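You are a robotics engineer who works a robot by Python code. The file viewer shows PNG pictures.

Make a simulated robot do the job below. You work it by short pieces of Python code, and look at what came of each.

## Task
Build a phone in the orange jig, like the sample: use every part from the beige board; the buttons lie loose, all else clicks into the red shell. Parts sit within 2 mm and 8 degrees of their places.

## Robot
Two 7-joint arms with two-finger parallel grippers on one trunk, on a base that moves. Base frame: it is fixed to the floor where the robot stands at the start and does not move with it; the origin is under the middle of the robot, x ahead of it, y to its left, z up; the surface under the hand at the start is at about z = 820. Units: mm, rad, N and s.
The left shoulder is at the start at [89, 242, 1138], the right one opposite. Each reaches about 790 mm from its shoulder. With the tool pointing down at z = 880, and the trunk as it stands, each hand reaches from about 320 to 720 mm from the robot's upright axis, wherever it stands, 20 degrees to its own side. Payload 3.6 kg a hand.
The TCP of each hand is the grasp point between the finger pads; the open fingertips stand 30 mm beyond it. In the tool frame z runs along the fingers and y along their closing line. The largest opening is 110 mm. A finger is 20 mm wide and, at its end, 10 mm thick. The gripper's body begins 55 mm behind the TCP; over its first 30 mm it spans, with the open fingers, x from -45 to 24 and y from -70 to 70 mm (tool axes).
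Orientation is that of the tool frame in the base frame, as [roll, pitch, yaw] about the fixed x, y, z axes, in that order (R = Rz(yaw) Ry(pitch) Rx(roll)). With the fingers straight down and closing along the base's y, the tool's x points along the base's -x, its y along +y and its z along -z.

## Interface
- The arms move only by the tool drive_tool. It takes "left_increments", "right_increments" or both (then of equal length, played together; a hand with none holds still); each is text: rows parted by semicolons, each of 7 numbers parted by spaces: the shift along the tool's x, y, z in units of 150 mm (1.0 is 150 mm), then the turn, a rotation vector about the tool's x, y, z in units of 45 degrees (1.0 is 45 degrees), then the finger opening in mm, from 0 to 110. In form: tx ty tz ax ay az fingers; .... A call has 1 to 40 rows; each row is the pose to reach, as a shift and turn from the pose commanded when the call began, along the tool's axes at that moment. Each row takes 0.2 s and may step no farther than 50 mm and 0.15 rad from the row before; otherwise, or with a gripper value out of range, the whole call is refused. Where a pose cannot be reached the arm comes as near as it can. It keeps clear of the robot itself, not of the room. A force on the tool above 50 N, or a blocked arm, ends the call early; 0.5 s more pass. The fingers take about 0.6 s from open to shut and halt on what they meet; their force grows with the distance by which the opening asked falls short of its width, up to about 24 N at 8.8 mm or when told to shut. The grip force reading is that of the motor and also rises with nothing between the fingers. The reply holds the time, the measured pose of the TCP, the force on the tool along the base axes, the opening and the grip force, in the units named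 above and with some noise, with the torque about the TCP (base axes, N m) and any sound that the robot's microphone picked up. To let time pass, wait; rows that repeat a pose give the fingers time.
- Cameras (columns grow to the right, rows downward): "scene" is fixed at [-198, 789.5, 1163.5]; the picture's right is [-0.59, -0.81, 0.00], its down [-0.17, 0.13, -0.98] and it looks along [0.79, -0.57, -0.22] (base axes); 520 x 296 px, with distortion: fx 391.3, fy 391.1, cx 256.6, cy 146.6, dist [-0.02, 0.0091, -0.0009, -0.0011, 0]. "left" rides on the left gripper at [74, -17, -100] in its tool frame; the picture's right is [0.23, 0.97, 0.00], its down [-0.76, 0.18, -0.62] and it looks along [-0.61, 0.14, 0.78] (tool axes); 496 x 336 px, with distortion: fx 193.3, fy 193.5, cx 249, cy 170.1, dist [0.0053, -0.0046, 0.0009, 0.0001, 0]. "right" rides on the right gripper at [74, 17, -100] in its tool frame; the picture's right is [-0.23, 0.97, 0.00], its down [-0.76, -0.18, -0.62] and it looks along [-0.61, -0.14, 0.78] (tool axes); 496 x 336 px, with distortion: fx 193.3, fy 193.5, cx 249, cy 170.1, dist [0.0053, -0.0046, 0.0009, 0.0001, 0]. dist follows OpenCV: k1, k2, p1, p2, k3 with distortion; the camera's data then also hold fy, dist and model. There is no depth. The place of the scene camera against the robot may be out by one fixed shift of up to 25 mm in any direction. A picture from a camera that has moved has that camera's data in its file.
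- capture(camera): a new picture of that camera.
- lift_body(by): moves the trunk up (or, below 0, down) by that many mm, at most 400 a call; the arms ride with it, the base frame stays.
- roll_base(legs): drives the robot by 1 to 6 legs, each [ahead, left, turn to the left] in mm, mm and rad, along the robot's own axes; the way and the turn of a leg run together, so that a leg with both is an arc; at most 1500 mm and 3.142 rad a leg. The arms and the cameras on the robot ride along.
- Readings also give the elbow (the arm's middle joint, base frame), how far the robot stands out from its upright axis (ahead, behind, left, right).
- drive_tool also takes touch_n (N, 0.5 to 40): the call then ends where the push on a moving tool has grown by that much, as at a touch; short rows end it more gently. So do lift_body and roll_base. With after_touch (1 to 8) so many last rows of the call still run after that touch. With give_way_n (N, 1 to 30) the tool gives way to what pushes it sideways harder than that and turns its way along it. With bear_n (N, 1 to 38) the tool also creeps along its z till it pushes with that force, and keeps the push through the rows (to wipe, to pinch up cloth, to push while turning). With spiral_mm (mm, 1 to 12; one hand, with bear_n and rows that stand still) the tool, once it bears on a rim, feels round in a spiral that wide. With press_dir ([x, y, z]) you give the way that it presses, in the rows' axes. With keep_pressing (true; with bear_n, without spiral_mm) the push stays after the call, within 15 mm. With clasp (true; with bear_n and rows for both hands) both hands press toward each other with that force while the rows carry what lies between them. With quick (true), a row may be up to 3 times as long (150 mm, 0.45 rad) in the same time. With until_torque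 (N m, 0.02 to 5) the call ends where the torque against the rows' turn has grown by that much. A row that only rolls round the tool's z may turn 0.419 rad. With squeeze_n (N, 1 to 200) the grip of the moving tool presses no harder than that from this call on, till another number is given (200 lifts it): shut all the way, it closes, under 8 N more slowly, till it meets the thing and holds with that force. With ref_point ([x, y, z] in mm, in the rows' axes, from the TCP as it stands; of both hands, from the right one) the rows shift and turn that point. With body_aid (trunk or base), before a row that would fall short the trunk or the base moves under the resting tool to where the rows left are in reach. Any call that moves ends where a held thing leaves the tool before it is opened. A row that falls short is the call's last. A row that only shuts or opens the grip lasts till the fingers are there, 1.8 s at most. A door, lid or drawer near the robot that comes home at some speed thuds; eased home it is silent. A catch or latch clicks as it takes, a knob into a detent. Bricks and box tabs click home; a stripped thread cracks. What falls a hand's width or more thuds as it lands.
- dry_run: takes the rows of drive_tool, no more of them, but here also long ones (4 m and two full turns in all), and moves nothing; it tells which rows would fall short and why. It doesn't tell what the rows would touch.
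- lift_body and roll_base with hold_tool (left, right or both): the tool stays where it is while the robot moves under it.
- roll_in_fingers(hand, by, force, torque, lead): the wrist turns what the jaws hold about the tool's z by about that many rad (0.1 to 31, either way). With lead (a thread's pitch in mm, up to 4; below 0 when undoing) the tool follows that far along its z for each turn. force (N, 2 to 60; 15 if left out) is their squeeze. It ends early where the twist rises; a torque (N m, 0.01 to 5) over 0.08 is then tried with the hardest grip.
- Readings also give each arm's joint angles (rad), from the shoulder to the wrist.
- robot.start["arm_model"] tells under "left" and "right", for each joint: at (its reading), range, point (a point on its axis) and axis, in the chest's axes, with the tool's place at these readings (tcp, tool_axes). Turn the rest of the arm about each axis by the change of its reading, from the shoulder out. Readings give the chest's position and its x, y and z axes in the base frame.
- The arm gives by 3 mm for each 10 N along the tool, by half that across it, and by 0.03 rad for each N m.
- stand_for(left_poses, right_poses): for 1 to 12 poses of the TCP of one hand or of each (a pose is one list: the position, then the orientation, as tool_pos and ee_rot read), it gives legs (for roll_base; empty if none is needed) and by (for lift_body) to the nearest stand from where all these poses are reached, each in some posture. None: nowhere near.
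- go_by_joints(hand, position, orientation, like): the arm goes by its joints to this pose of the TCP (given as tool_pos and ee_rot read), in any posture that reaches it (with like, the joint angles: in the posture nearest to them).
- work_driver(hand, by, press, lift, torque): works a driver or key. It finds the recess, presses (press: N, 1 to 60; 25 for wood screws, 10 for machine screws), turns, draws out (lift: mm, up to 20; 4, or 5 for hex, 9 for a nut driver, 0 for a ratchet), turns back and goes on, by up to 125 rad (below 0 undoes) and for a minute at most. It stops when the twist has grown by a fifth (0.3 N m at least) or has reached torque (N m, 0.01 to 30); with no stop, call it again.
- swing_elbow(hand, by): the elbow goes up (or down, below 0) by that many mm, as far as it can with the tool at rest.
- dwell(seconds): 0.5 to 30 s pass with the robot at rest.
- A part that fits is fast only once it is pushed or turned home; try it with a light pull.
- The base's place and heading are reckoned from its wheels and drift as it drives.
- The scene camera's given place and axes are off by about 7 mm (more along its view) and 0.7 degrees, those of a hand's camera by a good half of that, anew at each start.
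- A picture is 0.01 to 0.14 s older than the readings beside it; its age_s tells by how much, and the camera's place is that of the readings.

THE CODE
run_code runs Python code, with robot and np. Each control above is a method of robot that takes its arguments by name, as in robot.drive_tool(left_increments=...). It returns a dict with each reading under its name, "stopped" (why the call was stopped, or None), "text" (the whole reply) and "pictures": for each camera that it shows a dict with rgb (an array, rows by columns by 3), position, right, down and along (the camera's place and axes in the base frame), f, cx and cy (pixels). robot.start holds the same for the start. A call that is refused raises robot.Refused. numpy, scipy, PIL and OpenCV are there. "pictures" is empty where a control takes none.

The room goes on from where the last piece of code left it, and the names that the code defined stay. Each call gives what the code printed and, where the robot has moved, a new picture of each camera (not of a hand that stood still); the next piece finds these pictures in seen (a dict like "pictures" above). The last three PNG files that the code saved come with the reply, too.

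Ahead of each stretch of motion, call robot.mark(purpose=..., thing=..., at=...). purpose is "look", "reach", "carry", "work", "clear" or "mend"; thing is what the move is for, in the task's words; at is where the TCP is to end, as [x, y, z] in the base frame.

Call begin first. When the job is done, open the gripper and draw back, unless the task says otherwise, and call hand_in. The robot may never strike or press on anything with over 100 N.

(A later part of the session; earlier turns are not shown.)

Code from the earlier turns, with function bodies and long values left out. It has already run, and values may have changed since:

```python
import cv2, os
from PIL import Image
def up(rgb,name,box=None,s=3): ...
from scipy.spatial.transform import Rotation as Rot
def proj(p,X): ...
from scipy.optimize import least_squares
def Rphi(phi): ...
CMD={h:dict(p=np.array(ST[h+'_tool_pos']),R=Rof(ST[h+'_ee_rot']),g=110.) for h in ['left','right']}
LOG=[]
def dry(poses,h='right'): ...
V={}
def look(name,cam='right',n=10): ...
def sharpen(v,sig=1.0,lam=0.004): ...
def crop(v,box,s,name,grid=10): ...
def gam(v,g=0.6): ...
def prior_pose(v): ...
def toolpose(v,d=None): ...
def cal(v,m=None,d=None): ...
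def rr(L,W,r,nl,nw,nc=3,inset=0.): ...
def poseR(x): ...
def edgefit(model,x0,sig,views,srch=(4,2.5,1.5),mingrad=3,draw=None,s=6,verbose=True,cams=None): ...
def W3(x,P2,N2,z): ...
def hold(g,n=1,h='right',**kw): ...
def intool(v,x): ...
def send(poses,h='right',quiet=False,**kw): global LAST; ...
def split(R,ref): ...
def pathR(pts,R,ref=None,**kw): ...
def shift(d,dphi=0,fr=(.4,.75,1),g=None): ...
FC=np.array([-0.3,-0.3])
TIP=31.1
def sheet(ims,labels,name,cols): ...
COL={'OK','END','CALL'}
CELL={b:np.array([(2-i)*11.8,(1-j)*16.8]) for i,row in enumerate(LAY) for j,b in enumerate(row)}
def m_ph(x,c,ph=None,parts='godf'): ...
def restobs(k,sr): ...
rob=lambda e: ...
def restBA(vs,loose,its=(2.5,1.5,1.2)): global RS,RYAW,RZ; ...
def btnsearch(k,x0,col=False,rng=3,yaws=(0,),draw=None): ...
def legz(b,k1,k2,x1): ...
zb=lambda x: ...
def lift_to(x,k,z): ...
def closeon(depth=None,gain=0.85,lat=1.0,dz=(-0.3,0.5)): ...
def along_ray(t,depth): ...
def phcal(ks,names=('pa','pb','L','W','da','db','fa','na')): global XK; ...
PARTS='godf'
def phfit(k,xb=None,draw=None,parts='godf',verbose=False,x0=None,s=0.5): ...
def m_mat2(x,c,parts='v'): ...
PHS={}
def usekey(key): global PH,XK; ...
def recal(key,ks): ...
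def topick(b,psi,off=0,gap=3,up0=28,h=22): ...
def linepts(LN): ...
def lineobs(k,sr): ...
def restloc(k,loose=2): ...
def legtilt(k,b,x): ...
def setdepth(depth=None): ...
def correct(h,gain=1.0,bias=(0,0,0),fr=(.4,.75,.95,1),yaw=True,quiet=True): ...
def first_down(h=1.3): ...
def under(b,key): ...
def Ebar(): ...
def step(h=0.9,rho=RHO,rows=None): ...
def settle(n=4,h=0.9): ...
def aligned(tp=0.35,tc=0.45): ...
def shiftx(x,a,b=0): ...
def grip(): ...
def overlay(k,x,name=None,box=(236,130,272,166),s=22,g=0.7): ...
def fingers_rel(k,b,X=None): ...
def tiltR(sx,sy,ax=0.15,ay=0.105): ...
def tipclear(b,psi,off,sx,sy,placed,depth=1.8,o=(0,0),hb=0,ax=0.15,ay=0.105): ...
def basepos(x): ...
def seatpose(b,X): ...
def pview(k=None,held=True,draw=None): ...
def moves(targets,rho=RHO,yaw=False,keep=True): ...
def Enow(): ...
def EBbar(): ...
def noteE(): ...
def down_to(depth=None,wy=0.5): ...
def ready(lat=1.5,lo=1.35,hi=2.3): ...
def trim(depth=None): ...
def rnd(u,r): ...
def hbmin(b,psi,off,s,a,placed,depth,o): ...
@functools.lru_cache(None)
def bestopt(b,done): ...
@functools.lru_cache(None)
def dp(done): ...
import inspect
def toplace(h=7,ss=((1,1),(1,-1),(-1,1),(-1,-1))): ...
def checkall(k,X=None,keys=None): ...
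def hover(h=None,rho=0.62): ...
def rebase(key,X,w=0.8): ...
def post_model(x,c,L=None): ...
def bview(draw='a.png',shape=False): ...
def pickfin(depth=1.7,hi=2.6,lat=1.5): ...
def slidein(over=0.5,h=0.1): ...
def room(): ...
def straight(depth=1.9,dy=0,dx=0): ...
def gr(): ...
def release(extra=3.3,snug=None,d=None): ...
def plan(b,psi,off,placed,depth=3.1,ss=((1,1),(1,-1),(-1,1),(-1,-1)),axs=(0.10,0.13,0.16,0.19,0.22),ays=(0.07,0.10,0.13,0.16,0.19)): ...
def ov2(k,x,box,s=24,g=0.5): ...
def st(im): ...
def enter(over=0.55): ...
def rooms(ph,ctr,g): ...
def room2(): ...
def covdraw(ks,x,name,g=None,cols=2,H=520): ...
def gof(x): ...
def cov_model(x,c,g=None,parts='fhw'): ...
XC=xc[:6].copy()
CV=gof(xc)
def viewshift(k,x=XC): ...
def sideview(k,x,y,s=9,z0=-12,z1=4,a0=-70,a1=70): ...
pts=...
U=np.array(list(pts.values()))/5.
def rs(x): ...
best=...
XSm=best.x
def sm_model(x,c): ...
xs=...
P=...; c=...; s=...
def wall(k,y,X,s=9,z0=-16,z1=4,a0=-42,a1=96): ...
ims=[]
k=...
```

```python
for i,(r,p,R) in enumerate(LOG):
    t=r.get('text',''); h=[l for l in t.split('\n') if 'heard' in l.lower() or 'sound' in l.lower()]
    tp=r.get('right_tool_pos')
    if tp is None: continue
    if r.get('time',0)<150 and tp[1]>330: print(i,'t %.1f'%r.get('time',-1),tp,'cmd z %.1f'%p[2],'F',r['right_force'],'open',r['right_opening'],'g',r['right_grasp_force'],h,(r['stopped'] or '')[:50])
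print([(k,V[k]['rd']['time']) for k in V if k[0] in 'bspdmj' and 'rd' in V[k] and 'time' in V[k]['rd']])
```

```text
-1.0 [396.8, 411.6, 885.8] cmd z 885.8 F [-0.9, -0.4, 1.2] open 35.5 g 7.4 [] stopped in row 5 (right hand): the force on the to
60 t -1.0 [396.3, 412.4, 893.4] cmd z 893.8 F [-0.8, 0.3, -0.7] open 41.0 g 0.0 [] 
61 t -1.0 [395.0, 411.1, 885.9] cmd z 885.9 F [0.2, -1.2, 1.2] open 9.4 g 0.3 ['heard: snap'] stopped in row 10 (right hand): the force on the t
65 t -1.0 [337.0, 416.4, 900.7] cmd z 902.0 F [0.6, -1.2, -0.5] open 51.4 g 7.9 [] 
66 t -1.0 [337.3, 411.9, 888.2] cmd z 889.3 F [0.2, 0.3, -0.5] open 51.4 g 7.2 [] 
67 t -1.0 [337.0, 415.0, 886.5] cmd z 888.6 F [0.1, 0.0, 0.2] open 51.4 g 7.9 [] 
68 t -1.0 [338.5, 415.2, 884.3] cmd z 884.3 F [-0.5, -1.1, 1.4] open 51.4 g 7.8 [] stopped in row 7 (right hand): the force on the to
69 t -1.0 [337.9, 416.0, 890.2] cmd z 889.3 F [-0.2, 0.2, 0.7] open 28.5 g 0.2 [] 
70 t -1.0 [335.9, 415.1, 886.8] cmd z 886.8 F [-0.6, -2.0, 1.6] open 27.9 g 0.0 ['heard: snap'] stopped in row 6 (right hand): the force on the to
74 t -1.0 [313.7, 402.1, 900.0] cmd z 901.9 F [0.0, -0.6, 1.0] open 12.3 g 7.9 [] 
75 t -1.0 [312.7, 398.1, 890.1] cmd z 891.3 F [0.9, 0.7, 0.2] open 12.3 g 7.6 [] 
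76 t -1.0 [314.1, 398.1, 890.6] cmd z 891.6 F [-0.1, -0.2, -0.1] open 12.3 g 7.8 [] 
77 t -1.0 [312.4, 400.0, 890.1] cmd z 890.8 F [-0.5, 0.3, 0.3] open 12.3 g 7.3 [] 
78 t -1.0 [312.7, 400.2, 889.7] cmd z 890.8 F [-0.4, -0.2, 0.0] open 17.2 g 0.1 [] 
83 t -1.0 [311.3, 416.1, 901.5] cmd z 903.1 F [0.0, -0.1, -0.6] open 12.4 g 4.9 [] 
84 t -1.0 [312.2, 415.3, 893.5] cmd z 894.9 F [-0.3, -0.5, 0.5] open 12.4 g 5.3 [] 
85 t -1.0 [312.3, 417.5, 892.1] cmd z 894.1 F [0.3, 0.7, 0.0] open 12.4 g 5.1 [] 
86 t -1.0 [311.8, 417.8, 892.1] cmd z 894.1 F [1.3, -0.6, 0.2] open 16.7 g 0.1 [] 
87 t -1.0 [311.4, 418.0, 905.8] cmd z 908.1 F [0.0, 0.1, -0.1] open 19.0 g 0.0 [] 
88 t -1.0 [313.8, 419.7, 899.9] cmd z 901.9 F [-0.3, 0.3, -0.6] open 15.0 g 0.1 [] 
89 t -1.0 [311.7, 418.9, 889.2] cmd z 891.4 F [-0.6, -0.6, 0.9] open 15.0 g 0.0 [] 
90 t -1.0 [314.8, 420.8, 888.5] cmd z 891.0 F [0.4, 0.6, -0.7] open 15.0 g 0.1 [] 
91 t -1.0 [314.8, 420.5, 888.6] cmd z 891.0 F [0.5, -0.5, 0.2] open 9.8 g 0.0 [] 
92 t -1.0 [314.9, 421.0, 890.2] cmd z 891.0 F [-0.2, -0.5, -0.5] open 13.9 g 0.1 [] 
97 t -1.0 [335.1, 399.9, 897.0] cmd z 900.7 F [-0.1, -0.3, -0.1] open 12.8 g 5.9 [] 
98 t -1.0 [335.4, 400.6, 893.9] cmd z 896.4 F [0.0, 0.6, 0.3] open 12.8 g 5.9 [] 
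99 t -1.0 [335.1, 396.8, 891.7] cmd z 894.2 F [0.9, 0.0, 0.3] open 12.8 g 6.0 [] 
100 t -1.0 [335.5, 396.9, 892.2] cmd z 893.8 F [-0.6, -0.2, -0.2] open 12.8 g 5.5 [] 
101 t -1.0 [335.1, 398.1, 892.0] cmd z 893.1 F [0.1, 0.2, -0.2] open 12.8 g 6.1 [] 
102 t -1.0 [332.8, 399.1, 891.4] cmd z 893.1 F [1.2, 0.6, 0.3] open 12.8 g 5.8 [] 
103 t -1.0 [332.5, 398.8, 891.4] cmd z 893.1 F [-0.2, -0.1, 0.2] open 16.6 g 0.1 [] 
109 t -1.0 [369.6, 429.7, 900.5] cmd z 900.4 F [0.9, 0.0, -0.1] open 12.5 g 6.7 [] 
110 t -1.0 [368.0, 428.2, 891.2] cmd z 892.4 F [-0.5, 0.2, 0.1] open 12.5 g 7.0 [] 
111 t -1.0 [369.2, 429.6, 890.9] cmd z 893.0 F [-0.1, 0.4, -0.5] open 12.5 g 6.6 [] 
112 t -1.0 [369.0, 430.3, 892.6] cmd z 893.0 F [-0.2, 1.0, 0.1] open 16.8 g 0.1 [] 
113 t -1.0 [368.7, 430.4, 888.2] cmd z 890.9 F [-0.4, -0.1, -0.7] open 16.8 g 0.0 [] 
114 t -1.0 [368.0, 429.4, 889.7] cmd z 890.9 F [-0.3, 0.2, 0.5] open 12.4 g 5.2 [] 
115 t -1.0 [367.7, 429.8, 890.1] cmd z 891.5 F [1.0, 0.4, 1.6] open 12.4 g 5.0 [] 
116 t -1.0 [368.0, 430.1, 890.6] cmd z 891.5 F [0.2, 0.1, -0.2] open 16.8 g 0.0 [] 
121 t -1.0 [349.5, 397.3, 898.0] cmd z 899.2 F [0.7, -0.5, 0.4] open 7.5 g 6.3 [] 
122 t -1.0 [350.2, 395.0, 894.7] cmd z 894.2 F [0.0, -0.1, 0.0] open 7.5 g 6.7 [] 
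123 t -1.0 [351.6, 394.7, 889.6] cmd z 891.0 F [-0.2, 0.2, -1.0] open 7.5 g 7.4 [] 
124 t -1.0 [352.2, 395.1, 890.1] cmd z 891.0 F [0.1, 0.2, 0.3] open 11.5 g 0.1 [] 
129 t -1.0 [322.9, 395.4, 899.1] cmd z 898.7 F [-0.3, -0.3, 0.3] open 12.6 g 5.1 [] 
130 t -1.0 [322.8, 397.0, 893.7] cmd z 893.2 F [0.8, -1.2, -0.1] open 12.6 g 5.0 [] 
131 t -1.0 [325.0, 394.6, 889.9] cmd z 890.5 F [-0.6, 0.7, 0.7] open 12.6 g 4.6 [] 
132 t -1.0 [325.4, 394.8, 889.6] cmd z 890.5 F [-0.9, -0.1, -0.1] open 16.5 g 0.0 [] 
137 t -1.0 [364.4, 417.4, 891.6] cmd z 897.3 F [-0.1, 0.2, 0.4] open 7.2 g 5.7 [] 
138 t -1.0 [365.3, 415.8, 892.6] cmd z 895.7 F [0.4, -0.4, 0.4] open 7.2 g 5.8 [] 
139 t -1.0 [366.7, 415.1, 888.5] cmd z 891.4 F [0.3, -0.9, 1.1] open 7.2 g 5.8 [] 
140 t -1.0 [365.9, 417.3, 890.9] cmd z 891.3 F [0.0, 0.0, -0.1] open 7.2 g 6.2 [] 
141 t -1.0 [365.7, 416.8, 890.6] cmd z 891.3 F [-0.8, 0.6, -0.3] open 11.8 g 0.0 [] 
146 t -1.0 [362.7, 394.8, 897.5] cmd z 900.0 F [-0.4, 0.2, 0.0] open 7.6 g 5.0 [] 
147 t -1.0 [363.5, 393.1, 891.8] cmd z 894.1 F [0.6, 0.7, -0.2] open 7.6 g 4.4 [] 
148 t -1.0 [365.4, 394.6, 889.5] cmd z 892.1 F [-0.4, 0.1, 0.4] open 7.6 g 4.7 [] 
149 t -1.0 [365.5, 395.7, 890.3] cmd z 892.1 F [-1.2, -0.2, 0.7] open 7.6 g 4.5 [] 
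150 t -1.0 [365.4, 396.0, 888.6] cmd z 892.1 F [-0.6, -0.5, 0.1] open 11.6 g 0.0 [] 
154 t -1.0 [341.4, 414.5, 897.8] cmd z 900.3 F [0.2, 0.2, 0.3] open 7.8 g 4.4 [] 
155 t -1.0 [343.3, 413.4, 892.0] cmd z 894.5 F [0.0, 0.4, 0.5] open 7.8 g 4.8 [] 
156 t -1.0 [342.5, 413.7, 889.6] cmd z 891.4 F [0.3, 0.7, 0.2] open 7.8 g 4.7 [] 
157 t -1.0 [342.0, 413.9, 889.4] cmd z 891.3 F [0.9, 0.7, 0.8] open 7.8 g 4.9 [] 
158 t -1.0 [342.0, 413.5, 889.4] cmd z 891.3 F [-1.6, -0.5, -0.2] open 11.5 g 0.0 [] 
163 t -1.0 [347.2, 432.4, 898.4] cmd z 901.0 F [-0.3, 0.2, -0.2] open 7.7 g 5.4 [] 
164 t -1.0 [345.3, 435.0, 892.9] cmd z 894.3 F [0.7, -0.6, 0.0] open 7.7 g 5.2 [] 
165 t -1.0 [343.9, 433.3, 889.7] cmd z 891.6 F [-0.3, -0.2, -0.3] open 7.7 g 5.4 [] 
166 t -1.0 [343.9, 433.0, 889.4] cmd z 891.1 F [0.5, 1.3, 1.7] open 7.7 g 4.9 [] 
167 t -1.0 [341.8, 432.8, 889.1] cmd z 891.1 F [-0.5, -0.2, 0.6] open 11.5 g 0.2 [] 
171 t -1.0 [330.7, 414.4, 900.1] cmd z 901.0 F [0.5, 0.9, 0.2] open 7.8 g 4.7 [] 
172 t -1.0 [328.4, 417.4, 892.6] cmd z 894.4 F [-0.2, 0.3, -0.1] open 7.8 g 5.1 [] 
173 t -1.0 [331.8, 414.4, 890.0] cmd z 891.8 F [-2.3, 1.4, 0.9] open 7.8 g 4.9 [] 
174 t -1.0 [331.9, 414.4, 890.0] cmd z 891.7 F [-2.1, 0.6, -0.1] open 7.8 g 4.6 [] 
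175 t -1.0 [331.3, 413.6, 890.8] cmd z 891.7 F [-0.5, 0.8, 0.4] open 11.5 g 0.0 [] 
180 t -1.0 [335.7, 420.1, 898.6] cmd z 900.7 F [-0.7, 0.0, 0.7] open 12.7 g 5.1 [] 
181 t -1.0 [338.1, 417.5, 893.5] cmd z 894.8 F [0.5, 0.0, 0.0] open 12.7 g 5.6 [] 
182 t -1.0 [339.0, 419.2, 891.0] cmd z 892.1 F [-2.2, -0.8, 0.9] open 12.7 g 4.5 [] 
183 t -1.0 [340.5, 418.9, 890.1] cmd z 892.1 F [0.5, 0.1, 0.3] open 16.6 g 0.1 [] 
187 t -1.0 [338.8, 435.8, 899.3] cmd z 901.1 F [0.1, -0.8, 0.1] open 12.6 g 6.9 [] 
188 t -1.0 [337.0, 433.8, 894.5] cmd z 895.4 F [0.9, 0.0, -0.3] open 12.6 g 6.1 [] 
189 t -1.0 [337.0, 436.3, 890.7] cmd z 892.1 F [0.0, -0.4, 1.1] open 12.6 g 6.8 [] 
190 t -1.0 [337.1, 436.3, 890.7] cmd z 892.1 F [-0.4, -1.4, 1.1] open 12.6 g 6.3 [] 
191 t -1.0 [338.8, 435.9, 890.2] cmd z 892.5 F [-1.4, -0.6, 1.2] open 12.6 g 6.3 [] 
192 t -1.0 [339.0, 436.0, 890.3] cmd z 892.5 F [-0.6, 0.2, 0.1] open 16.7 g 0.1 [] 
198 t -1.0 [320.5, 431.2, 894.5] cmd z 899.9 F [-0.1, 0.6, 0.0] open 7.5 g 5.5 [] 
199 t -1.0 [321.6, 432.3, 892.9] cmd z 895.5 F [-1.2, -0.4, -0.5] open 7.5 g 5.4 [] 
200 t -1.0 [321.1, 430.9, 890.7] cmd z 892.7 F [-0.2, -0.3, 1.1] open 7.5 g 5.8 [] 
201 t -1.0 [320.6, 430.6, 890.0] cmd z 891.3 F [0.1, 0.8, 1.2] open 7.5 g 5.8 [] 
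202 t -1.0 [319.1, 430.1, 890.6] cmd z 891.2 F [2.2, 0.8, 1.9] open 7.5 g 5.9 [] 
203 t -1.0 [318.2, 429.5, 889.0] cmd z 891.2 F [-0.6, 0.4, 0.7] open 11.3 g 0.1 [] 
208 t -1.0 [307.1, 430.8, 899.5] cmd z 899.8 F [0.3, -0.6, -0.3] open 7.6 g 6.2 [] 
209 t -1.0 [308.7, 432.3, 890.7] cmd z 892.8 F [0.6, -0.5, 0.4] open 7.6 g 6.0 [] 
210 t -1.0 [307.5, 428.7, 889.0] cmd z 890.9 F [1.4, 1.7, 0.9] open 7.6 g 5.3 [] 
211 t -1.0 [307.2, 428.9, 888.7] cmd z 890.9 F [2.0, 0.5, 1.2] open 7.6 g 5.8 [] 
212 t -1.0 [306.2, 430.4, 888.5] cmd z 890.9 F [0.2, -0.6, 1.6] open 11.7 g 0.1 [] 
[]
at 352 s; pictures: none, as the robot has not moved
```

```python
for i,(r,p,R) in enumerate(LOG[:62]):
    t=r.get('text',''); h=[l for l in t.split('\n') if 'heard' in l.lower()]
    tp=r.get('right_tool_pos')
    if tp is None: continue
    print(i,tp,'cz %.1f'%p[2],'Fz',r['right_force'][2],'op',r['right_opening'],'g',r['right_grasp_force'],h,'STOP' if r['stopped'] else '')
ks=['j2','j4','b19','b23','s6','s9','p5','p7','p9']; ims=[]
for k in ks:
    c=cal(k); uv=proj(c,np.array([[365+a,412+b,850] for a in(-75,75) for b in(-40,40)])); lo=np.clip(uv.min(0),0,None); hi=np.minimum(uv.max(0),[496,336]); sc=min(440/(hi-lo)[1],600/(hi-lo)[0])
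    im=crop(gam(sharpen(c,0.8,0.012),0.65),(*lo,*hi),sc,None,grid=0); ims.append(np.pad(im,((0,441-im.shape[0]),(0,601-im.shape[1]),(0,0))))
sheet(ims,ks,'a.png',3)
```

```text
0 [469.6, 9.3, 1000.7] cz 1000.0 Fz -0.5 op 90.0 g 0.1 [] 
1 [427.0, 72.8, 926.0] cz 925.0 Fz 0.4 op 75.5 g 0.1 [] 
2 [432.2, 78.7, 865.3] cz 865.0 Fz 0.2 op 68.2 g 0.1 [] 
3 [432.5, 78.8, 865.0] cz 865.0 Fz 1.0 op 57.5 g 13.8 [] 
4 [401.2, 330.1, 935.4] cz 935.0 Fz -0.3 op 57.5 g 14.2 [] 
5 [381.3, 408.7, 905.7] cz 903.0 Fz 0.0 op 57.5 g 14.8 [] 
6 [379.7, 409.5, 888.8] cz 886.0 Fz 0.1 op 57.5 g 14.1 [] 
7 [379.9, 412.2, 877.6] cz 877.6 Fz 1.1 op 57.5 g 14.7 [] STOP
8 [379.2, 413.7, 878.9] cz 877.5 Fz -0.2 op 66.3 g 0.0 [] 
9 [458.0, 151.2, 891.5] cz 892.9 Fz 0.1 op 64.7 g 0.1 [] 
10 [465.6, 149.1, 863.4] cz 864.6 Fz -0.4 op 60.6 g 0.1 [] 
11 [467.7, 151.1, 862.7] cz 863.3 Fz 1.3 op 52.2 g 13.3 [] 
12 [358.6, 409.2, 900.3] cz 900.4 Fz 0.1 op 52.2 g 13.1 [] 
13 [359.5, 411.2, 884.2] cz 882.9 Fz -0.7 op 52.2 g 13.0 [] 
14 [358.5, 412.5, 880.5] cz 880.5 Fz 2.4 op 52.2 g 13.1 [] STOP
15 [358.4, 412.3, 880.4] cz 880.4 Fz 6.3 op 52.1 g 12.9 [] 
16 [360.1, 413.4, 880.4] cz 880.4 Fz 1.8 op 52.3 g 23.0 [] STOP
17 [359.9, 413.3, 879.9] cz 879.9 Fz 23.4 op 52.3 g 23.1 [] 
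18 [359.9, 413.3, 880.0] cz 883.1 Fz 16.0 op 52.3 g 23.7 [] 
19 [361.3, 412.7, 885.5] cz 883.2 Fz -0.5 op 52.3 g 23.5 [] 
20 [359.0, 412.0, 882.4] cz 880.6 Fz -0.9 op 52.3 g 23.8 [] 
21 [360.3, 408.8, 892.5] cz 889.6 Fz 0.1 op 57.1 g 0.1 [] 
22 [357.4, 414.8, 883.0] cz 883.0 Fz 0.1 op 11.1 g 0.0 ['heard: snap'] STOP
23 [357.1, 414.3, 882.8] cz 882.8 Fz 21.8 op 0.1 g 11.2 [] 
24 [357.7, 412.2, 881.3] cz 881.8 Fz 3.1 op 58.2 g 0.0 [] 
25 [358.5, 412.8, 882.4] cz 882.7 Fz 0.1 op 52.5 g 13.2 [] 
26 [362.5, 412.7, 883.7] cz 883.7 Fz 1.6 op 37.9 g 1.3 ['heard: pop'] STOP
27 [341.1, 413.7, 881.5] cz 881.5 Fz 1.0 op 0.0 g 3.6 ['heard: snap'] STOP
28 [340.4, 415.2, 877.4] cz 877.4 Fz 1.5 op 57.6 g 0.1 [] STOP
29 [340.4, 415.5, 879.9] cz 880.7 Fz 0.7 op 57.6 g 0.1 [] 
30 [340.7, 415.9, 879.5] cz 880.7 Fz 1.1 op 52.7 g 5.3 [] 
31 [341.1, 415.0, 883.1] cz 882.7 Fz -0.2 op 52.7 g 5.5 [] 
32 [339.6, 415.1, 881.0] cz 880.8 Fz 1.2 op 56.8 g 0.1 [] 
33 [582.9, -48.4, 897.3] cz 895.8 Fz -0.3 op 30.4 g 0.1 [] 
34 [578.1, -50.8, 860.2] cz 859.8 Fz -0.3 op 22.5 g 0.1 [] 
35 [580.6, -52.2, 859.4] cz 857.6 Fz 0.7 op 22.5 g 0.1 [] 
36 [579.8, -52.4, 857.5] cz 857.6 Fz -0.5 op 15.2 g 7.2 [] 
37 [409.0, 411.3, 893.4] cz 894.0 Fz 0.8 op 15.2 g 6.7 [] 
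38 [406.1, 409.4, 881.6] cz 882.6 Fz 0.2 op 15.2 g 7.1 [] 
39 [405.4, 410.4, 880.9] cz 880.9 Fz 2.4 op 15.2 g 7.2 [] STOP
40 [402.9, 407.7, 885.7] cz 887.4 Fz -0.1 op 19.9 g 0.2 [] 
41 [406.9, 411.7, 880.9] cz 880.9 Fz 3.6 op 0.0 g 17.7 ['heard: snap'] STOP
42 [489.5, -47.3, 898.6] cz 898.1 Fz 0.4 op 20.4 g 0.0 [] 
43 [483.9, -41.9, 870.1] cz 867.9 Fz -0.1 op 17.3 g 0.1 [] 
44 [479.0, -42.2, 865.6] cz 864.8 Fz 1.1 op 17.2 g 0.0 [] STOP
45 [479.0, -42.7, 865.6] cz 864.5 Fz 1.2 op 9.7 g 8.3 [] 
46 [481.1, -43.6, 872.2] cz 871.3 Fz -0.3 op 9.7 g 8.7 [] 
47 [374.8, 412.4, 894.0] cz 896.9 Fz -0.2 op 9.7 g 8.3 [] 
48 [372.4, 411.1, 887.1] cz 890.9 Fz 0.4 op 9.7 g 8.2 [] 
49 [372.2, 411.2, 884.0] cz 884.0 Fz -1.3 op 9.7 g 8.7 ['heard: snap'] STOP
50 [372.3, 412.2, 884.7] cz 884.7 Fz 2.2 op 9.7 g 8.3 [] STOP
51 [371.3, 410.8, 887.1] cz 887.1 Fz -0.2 op 6.3 g 0.0 [] STOP
52 [404.9, -30.7, 893.1] cz 892.2 Fz -0.1 op 46.4 g 0.0 [] 
53 [402.5, -22.7, 863.8] cz 863.2 Fz 0.2 op 43.4 g 0.0 [] 
54 [400.6, -25.1, 864.5] cz 862.0 Fz 0.2 op 43.4 g 0.1 [] 
55 [399.1, -25.7, 864.0] cz 860.8 Fz -0.7 op 43.4 g 0.0 [] 
56 [399.0, -24.7, 863.3] cz 860.8 Fz -0.1 op 35.5 g 7.1 [] 
57 [397.6, 413.3, 896.1] cz 898.4 Fz -0.8 op 35.5 g 7.5 [] 
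58 [395.9, 411.4, 888.8] cz 889.4 Fz -0.2 op 35.5 g 7.5 [] 
59 [396.8, 411.6, 885.8] cz 885.8 Fz 1.2 op 35.5 g 7.4 [] STOP
60 [396.3, 412.4, 893.4] cz 893.8 Fz -0.7 op 41.0 g 0.0 [] 
61 [395.0, 411.1, 885.9] cz 885.9 Fz 1.2 op 9.4 g 0.3 ['heard: snap'] STOP
at 352 s; pictures: a.png
```

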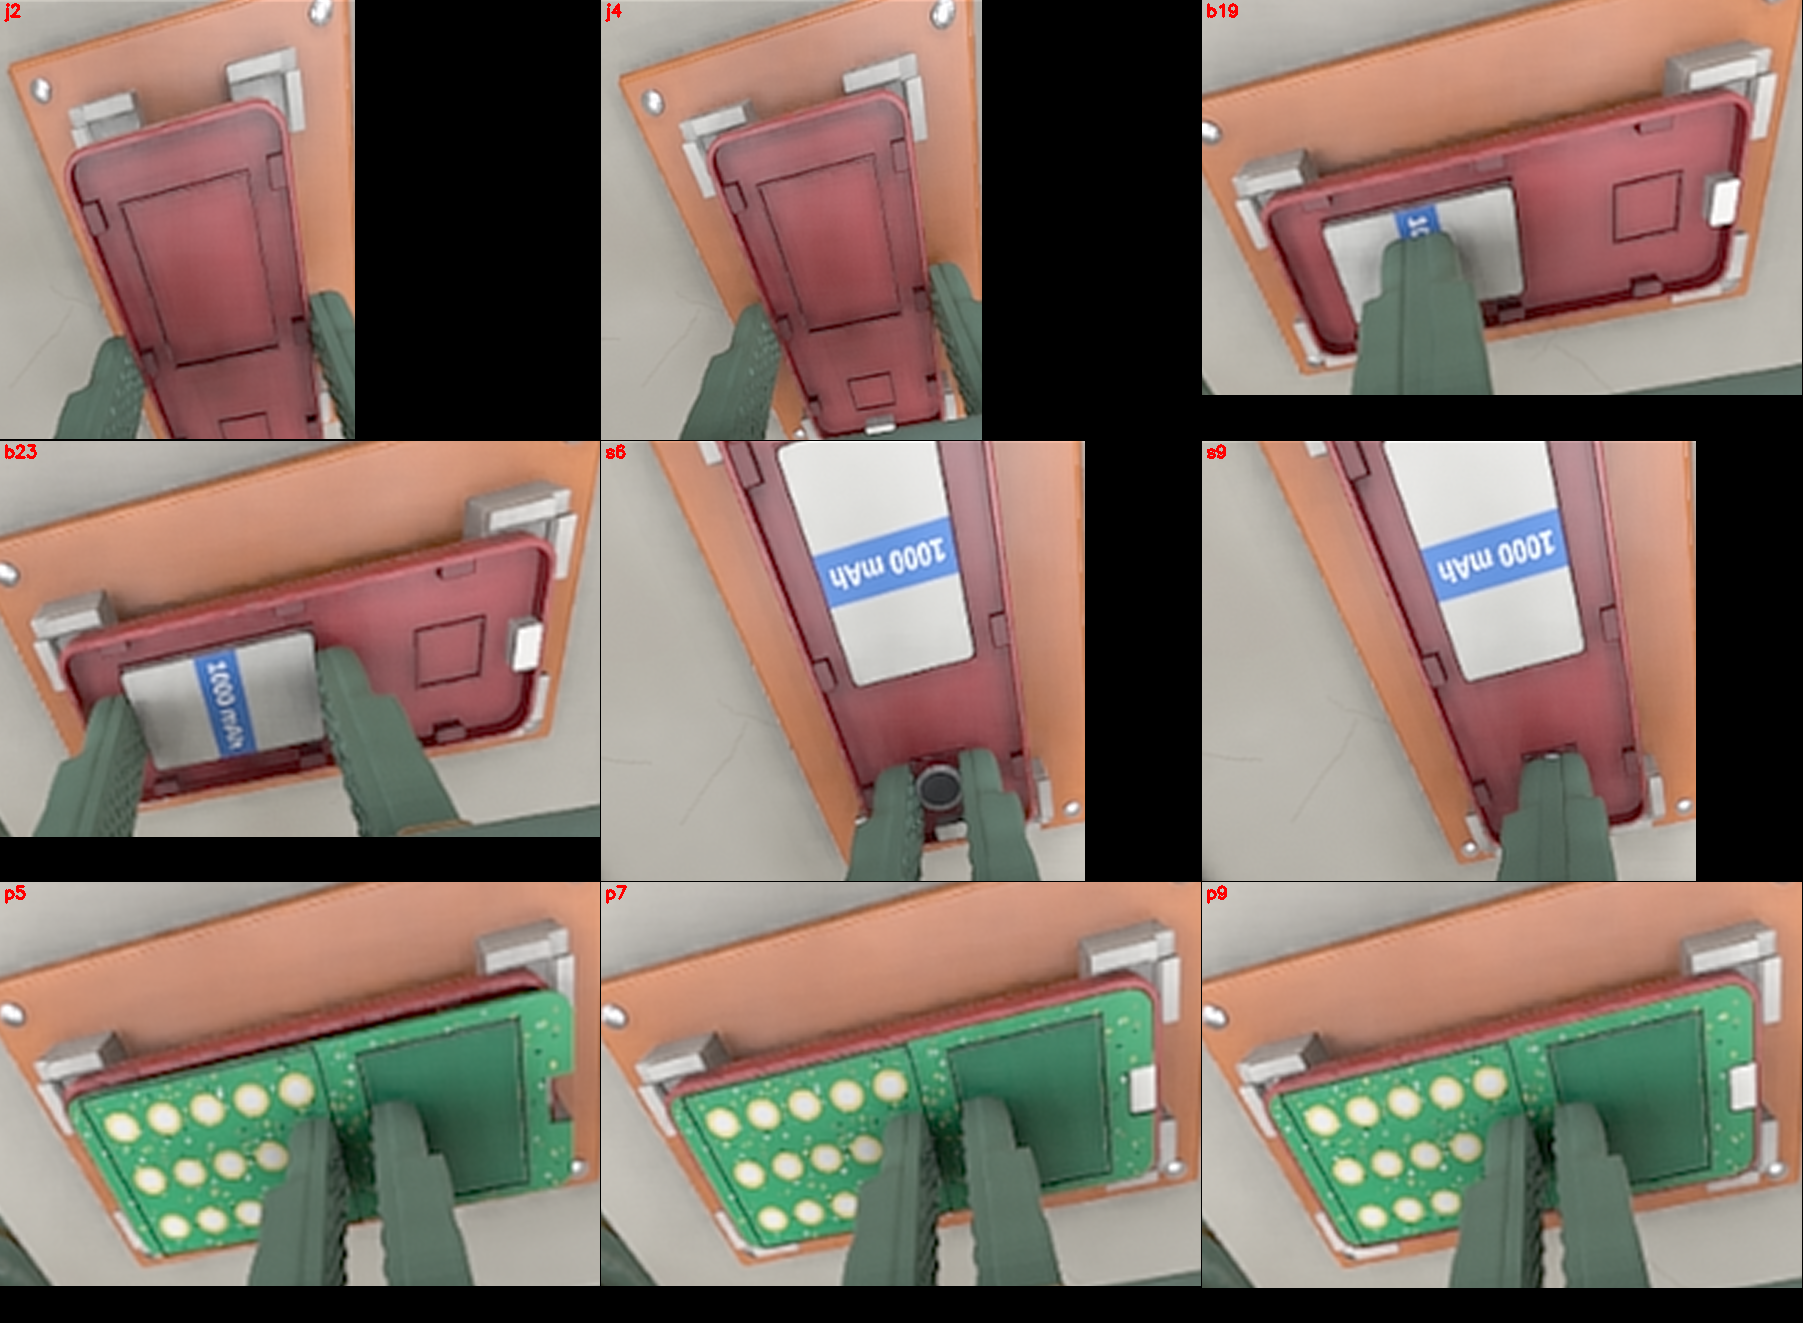

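```python
ALPHA=0.127; XOFF=5.
def cover_grasp(x,depth=2.45):
    Rg=poseR(np.r_[x[:5],x[5]-(0.141-ALPHA)])@Rphi(0); return x[:3]+poseR(x)@[XOFF,0,-depth]-Rg@np.r_[FC,TIP],Rg
pg,Rg=cover_grasp(XC); EBc=np.array([-3.7,-1.4,0.5]); p=CMD['right']['p']; print(pg.round(1),split(Rg,-3.3))
robot.mark(purpose='reach',thing='front cover',at=pg.round(1).tolist())
pt=pg-EBc-Rg[:,2]*17
ps=pathR([p+[0,0,30],[412,200,912],pt-Rg[:,2]*24,pt],Rg,ref=-3.3,g=64.5,turn=(0.08,0.9),gspan=(0.12,0.6),wmax=0.145,rad=45)
print(len(ps),dry(ps))
```

```text
[ 413.9 -140.2  862.6] (np.float64(-3.3060343922070894), array([-0.12500939,  0.02496637,  0.        ]))
17 every row is in reach
at 352 s; pictures: scene
```

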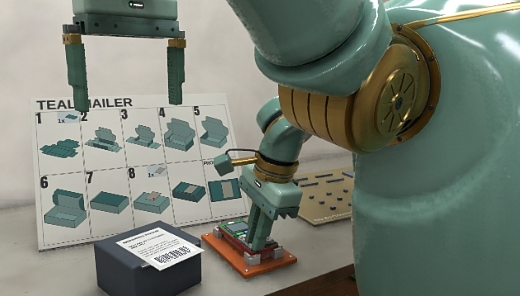

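```python
r=send(ps)
def cview(k,x0,parts='fhw',sig=(1.5,1.5,1.5,.01,.01,.01),srch=(3,2,1.3)):
    v=look(k,n=25); prior_pose(v)
    x=edgefit(lambda x,c:cov_model(x,c,parts=parts),x0,list(sig),[k],srch=srch,mingrad=2,draw='a.png')
    p,R=toolpose(v); tip=p+R@np.r_[FC,TIP]; Rc=poseR(x); g=CMD['right']['g']/2
    print('tip centre in cover',(Rc.T@(tip-x[:3])).round(2),'hand rel',Rot.from_matrix(Rc.T@R@Rphi(0).T).as_euler('ZYX').round(3),'E',(p-CMD['right']['p']).round(1))
    return x
xc1=cview('c1',XC); up(gam(sharpen(V['c1'],0.8,0.008),0.8)['rgb'],'b.png',s=3,box=(0,0,496,240))
```

```text
t=355.9 pos [413.6, -136.9, 877.3] cmd [ 418.  -136.6  878.9] phi 170.7 zaxis [-0.0218 -0.1324] F [-0.8, 0.3, 0.2] M [0.02, -0.01, -0.01] open 64.4 grip 0.1 q [1.65, 1.53, -1.71, 2.15, -2.35, 1.77, 0.37]
x [418.286, -144.67, 834.662, 2.979, 0.004, 0.123] 
   sd [0.041, 0.03, 0.114, 0.001, 0.002, 0.004] n 253 rms 0.89
tip centre in cover [ 6.55 -0.65 12.03] hand rel [-0.    -0.005  0.012] E [-5.  -1.1 -1.6]
at 356 s; pictures: scene, right, a.png, b.png
```

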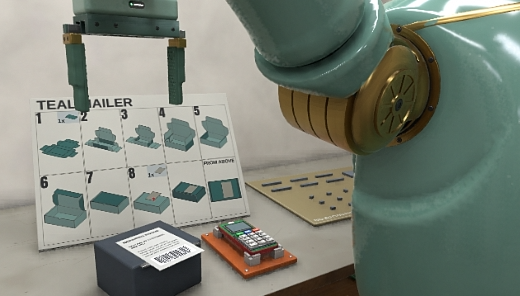

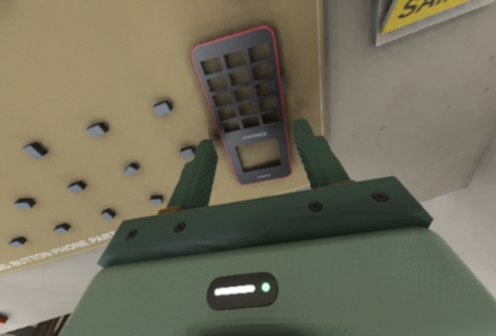

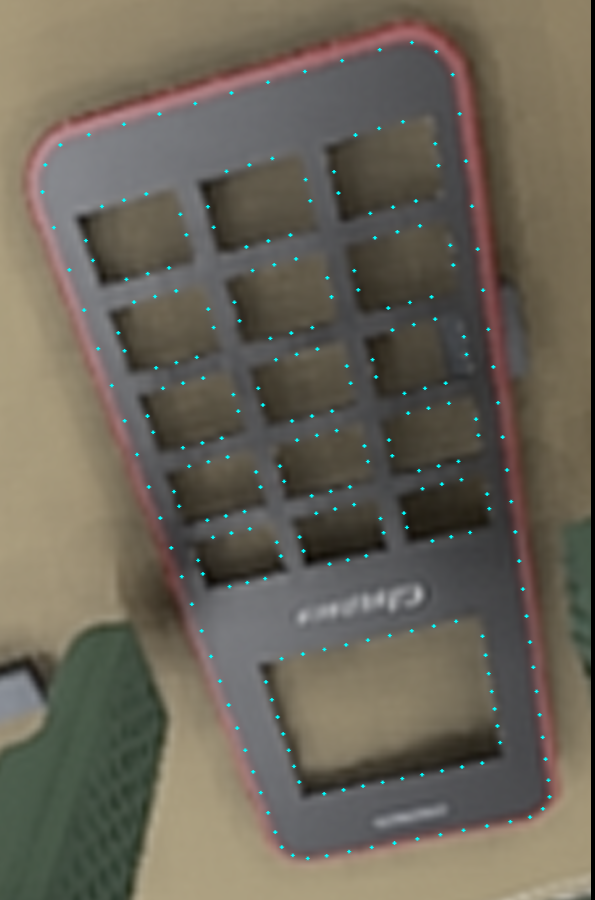

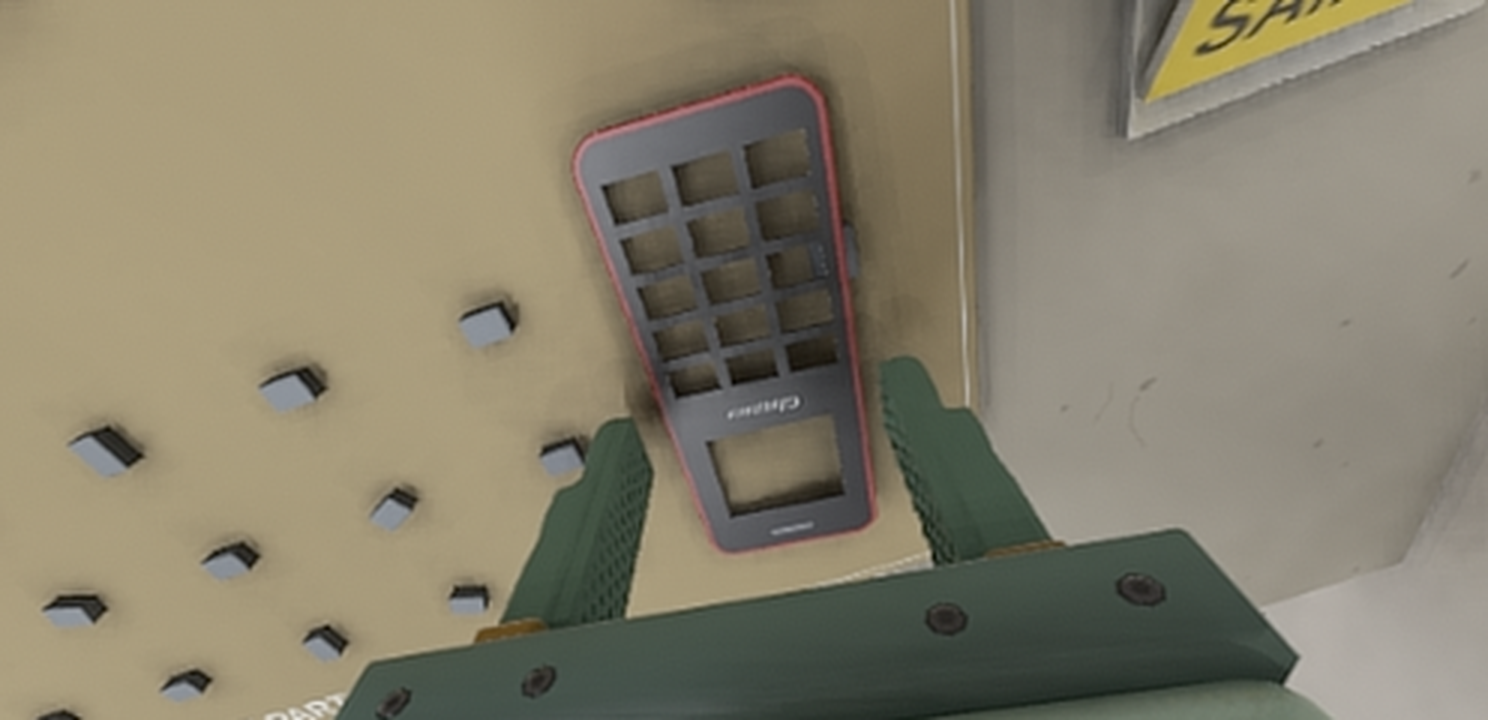

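```python
def cview(k,x0,parts='fhw',sig=(1.5,1.5,1.0,.01,.002,.002),srch=(3,2,1.3)):
    v=look(k,n=25) if k not in V else V[k]; prior_pose(v)
    x=edgefit(lambda x,c:cov_model(x,c,parts=parts),x0,list(sig),[k],srch=srch,mingrad=2,draw='a.png')
    p,R=toolpose(v); tip=p+R@np.r_[FC,TIP]; Rc=poseR(x); cview.t=Rc.T@(tip-x[:3]); cview.E=p-CMD['right']['p']
    print('tip centre in cover',cview.t.round(2),'hand rel',Rot.from_matrix(Rc.T@R@Rphi(0).T).as_euler('ZYX').round(3),'E',cview.E.round(1),'F',v['rd']['right_force'])
    return x
xc1=cview('c1',XC)
d=poseR(xc1)@(np.array([5.5,0.2,-2.35])-cview.t)+0.55*(cview.E-np.array([-4.0,-1.3,0.0])); print(d.round(2))
r=send(shift(d,fr=(.4,.75,.93,1)))
xc2=cview('c2',xc1)
Image.fromarray(np.hstack([crop(gam(sharpen(V['c2'],0.8,0.006),0.65),b,14,None,grid=0) for b in((185,115,240,170),(275,100,330,155))])).save('b.png')
```

```text
x [418.262, -144.63, 834.575, 2.979, -0.0, 0.139] 
   sd [0.04, 0.029, 0.111, 0.001, 0.001, 0.002] n 253 rms 0.93
tip centre in cover [ 6.58 -0.42 12.09] hand rel [-0.001 -0.    -0.004] E [-5.  -1.1 -1.6] F [-0.8, 0.3, 0.2]
[  0.09  -2.63 -15.09]
t=356.9 pos [413.2, -139.5, 866.5] cmd [ 418.1 -139.3  863.9] phi 170.7 zaxis [-0.0218 -0.1324] F [0.7, -0.2, 0.2] M [-0.03, -0.01, 0.01] open 64.4 grip 0.1 q [1.62, 1.53, -1.73, 2.13, -2.35, 1.72, 0.39]
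x [417.321, -143.224, 835.743, 2.979, 0.004, 0.136] 
   sd [0.038, 0.028, 0.105, 0.001, 0.002, 0.002] n 241 rms 0.98
tip centre in cover [ 5.58  0.64 -0.22] hand rel [-0.    -0.005 -0.002] E [-5.5  0.1  2.6] F [0.7, -0.2, 0.2]
at 357 s; pictures: scene, right, a.png, b.png
```

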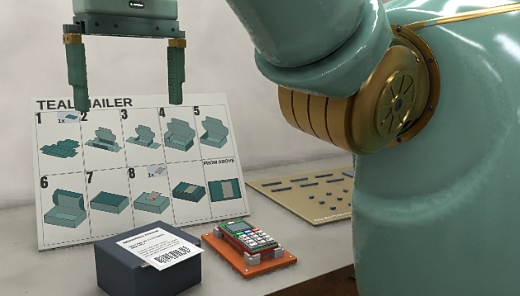

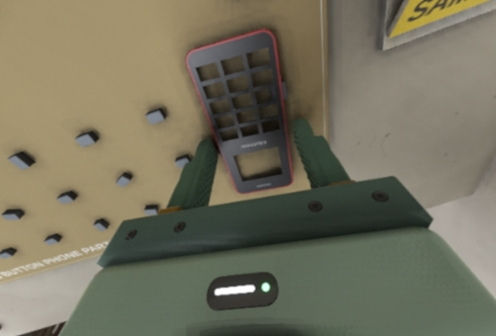

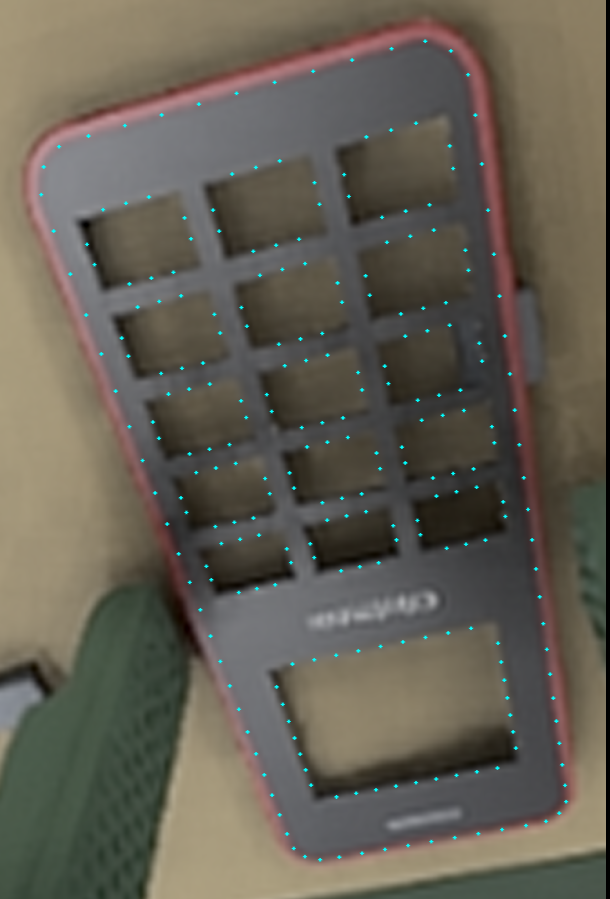

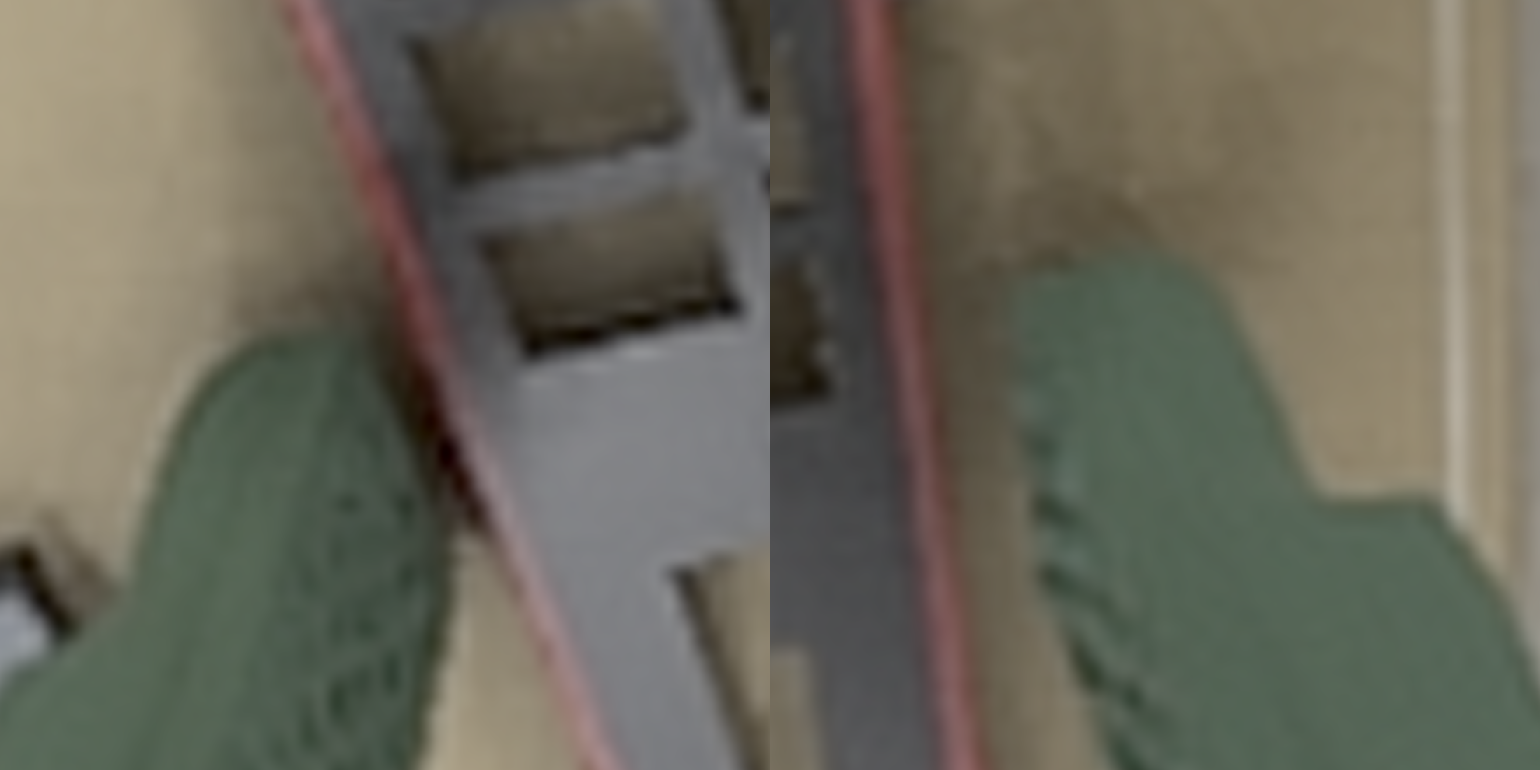

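```python
d=poseR(xc2)@np.array([0,-0.2,-2.1]); r=send(shift(d,fr=(.6,1)))
xc3=cview('c3',xc2)
```

```text
t=357.6 pos [412.8, -139.2, 862.8] cmd [ 418.1 -139.4  861.7] phi 170.7 zaxis [-0.021  -0.1335] F [0.2, -1.0, 1.8] M [0.0, -0.03, -0.01] open 63.9 grip 0.1 q [1.62, 1.52, -1.73, 2.13, -2.35, 1.71, 0.4]
x [417.597, -144.73, 834.075, 2.981, 0.009, 0.134] 
   sd [0.038, 0.028, 0.103, 0.001, 0.002, 0.002] n 241 rms 0.99
tip centre in cover [ 5.47  0.04 -2.39] hand rel [-0.001 -0.007  0.001] E [-5.1 -1.   0.8] F [0.2, -1.0, 1.8]
at 358 s; pictures: scene, a.png
```

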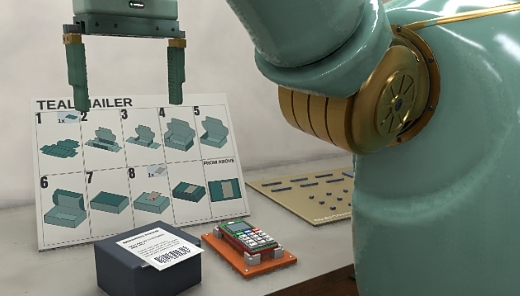

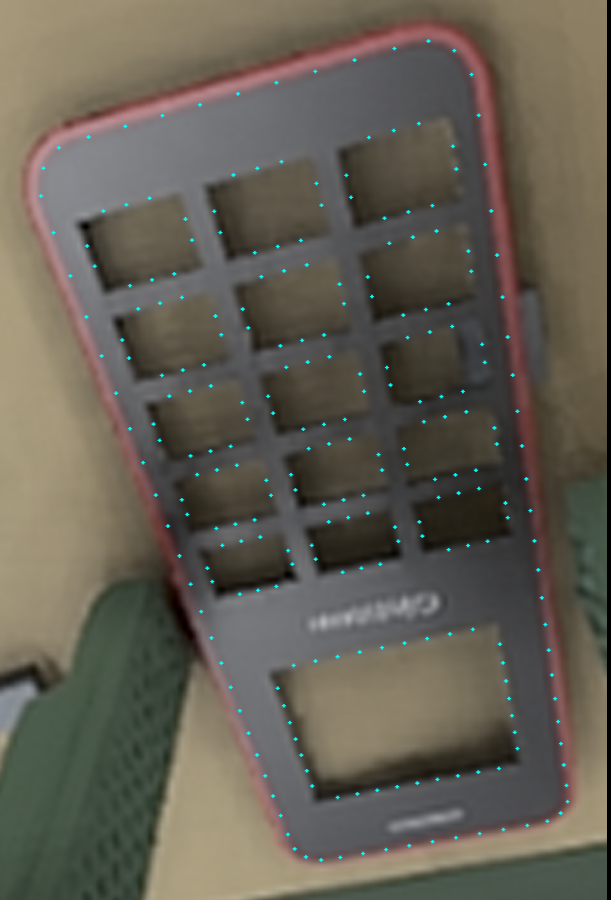

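```python
r=hold(54.0,n=1)
xc4=cview('c4',xc3,sig=(1.5,1.5,1.0,.01,.02,.02))
print(intool(V['c4'],xc4))
Image.fromarray(np.hstack([crop(gam(sharpen(V['c4'],0.8,0.006),0.65),b,14,None,grid=0) for b in((185,115,240,170),(265,100,320,155))])).save('b.png')
```

```text
t=358.2 pos [412.9, -138.8, 862.7] cmd [ 418.1 -139.4  861.7] phi 170.7 zaxis [-0.021  -0.1335] F [-0.3, -0.2, 0.8] M [-0.04, -0.03, 0.02] open 57.3 grip 7.4 q [1.62, 1.52, -1.73, 2.13, -2.35, 1.71, 0.4]
    ['right_mean force: [0.14, 0.04, 1.41]']
x [417.908, -144.538, 834.635, 2.978, 0.026, 0.101] 
   sd [0.041, 0.032, 0.102, 0.001, 0.002, 0.005] n 226 rms 0.97
tip centre in cover [ 5.77 -0.13 -2.87] hand rel [ 0.003 -0.024  0.034] E [-5.  -0.6  0.7] F [-0.3, -0.2, 0.8]
(array([ 5.40124486, -0.04927136, 28.0973083 ]), array([-0.00405323,  0.02373892, -0.03429921]))
at 358 s; pictures: scene, right, a.png, b.png
```

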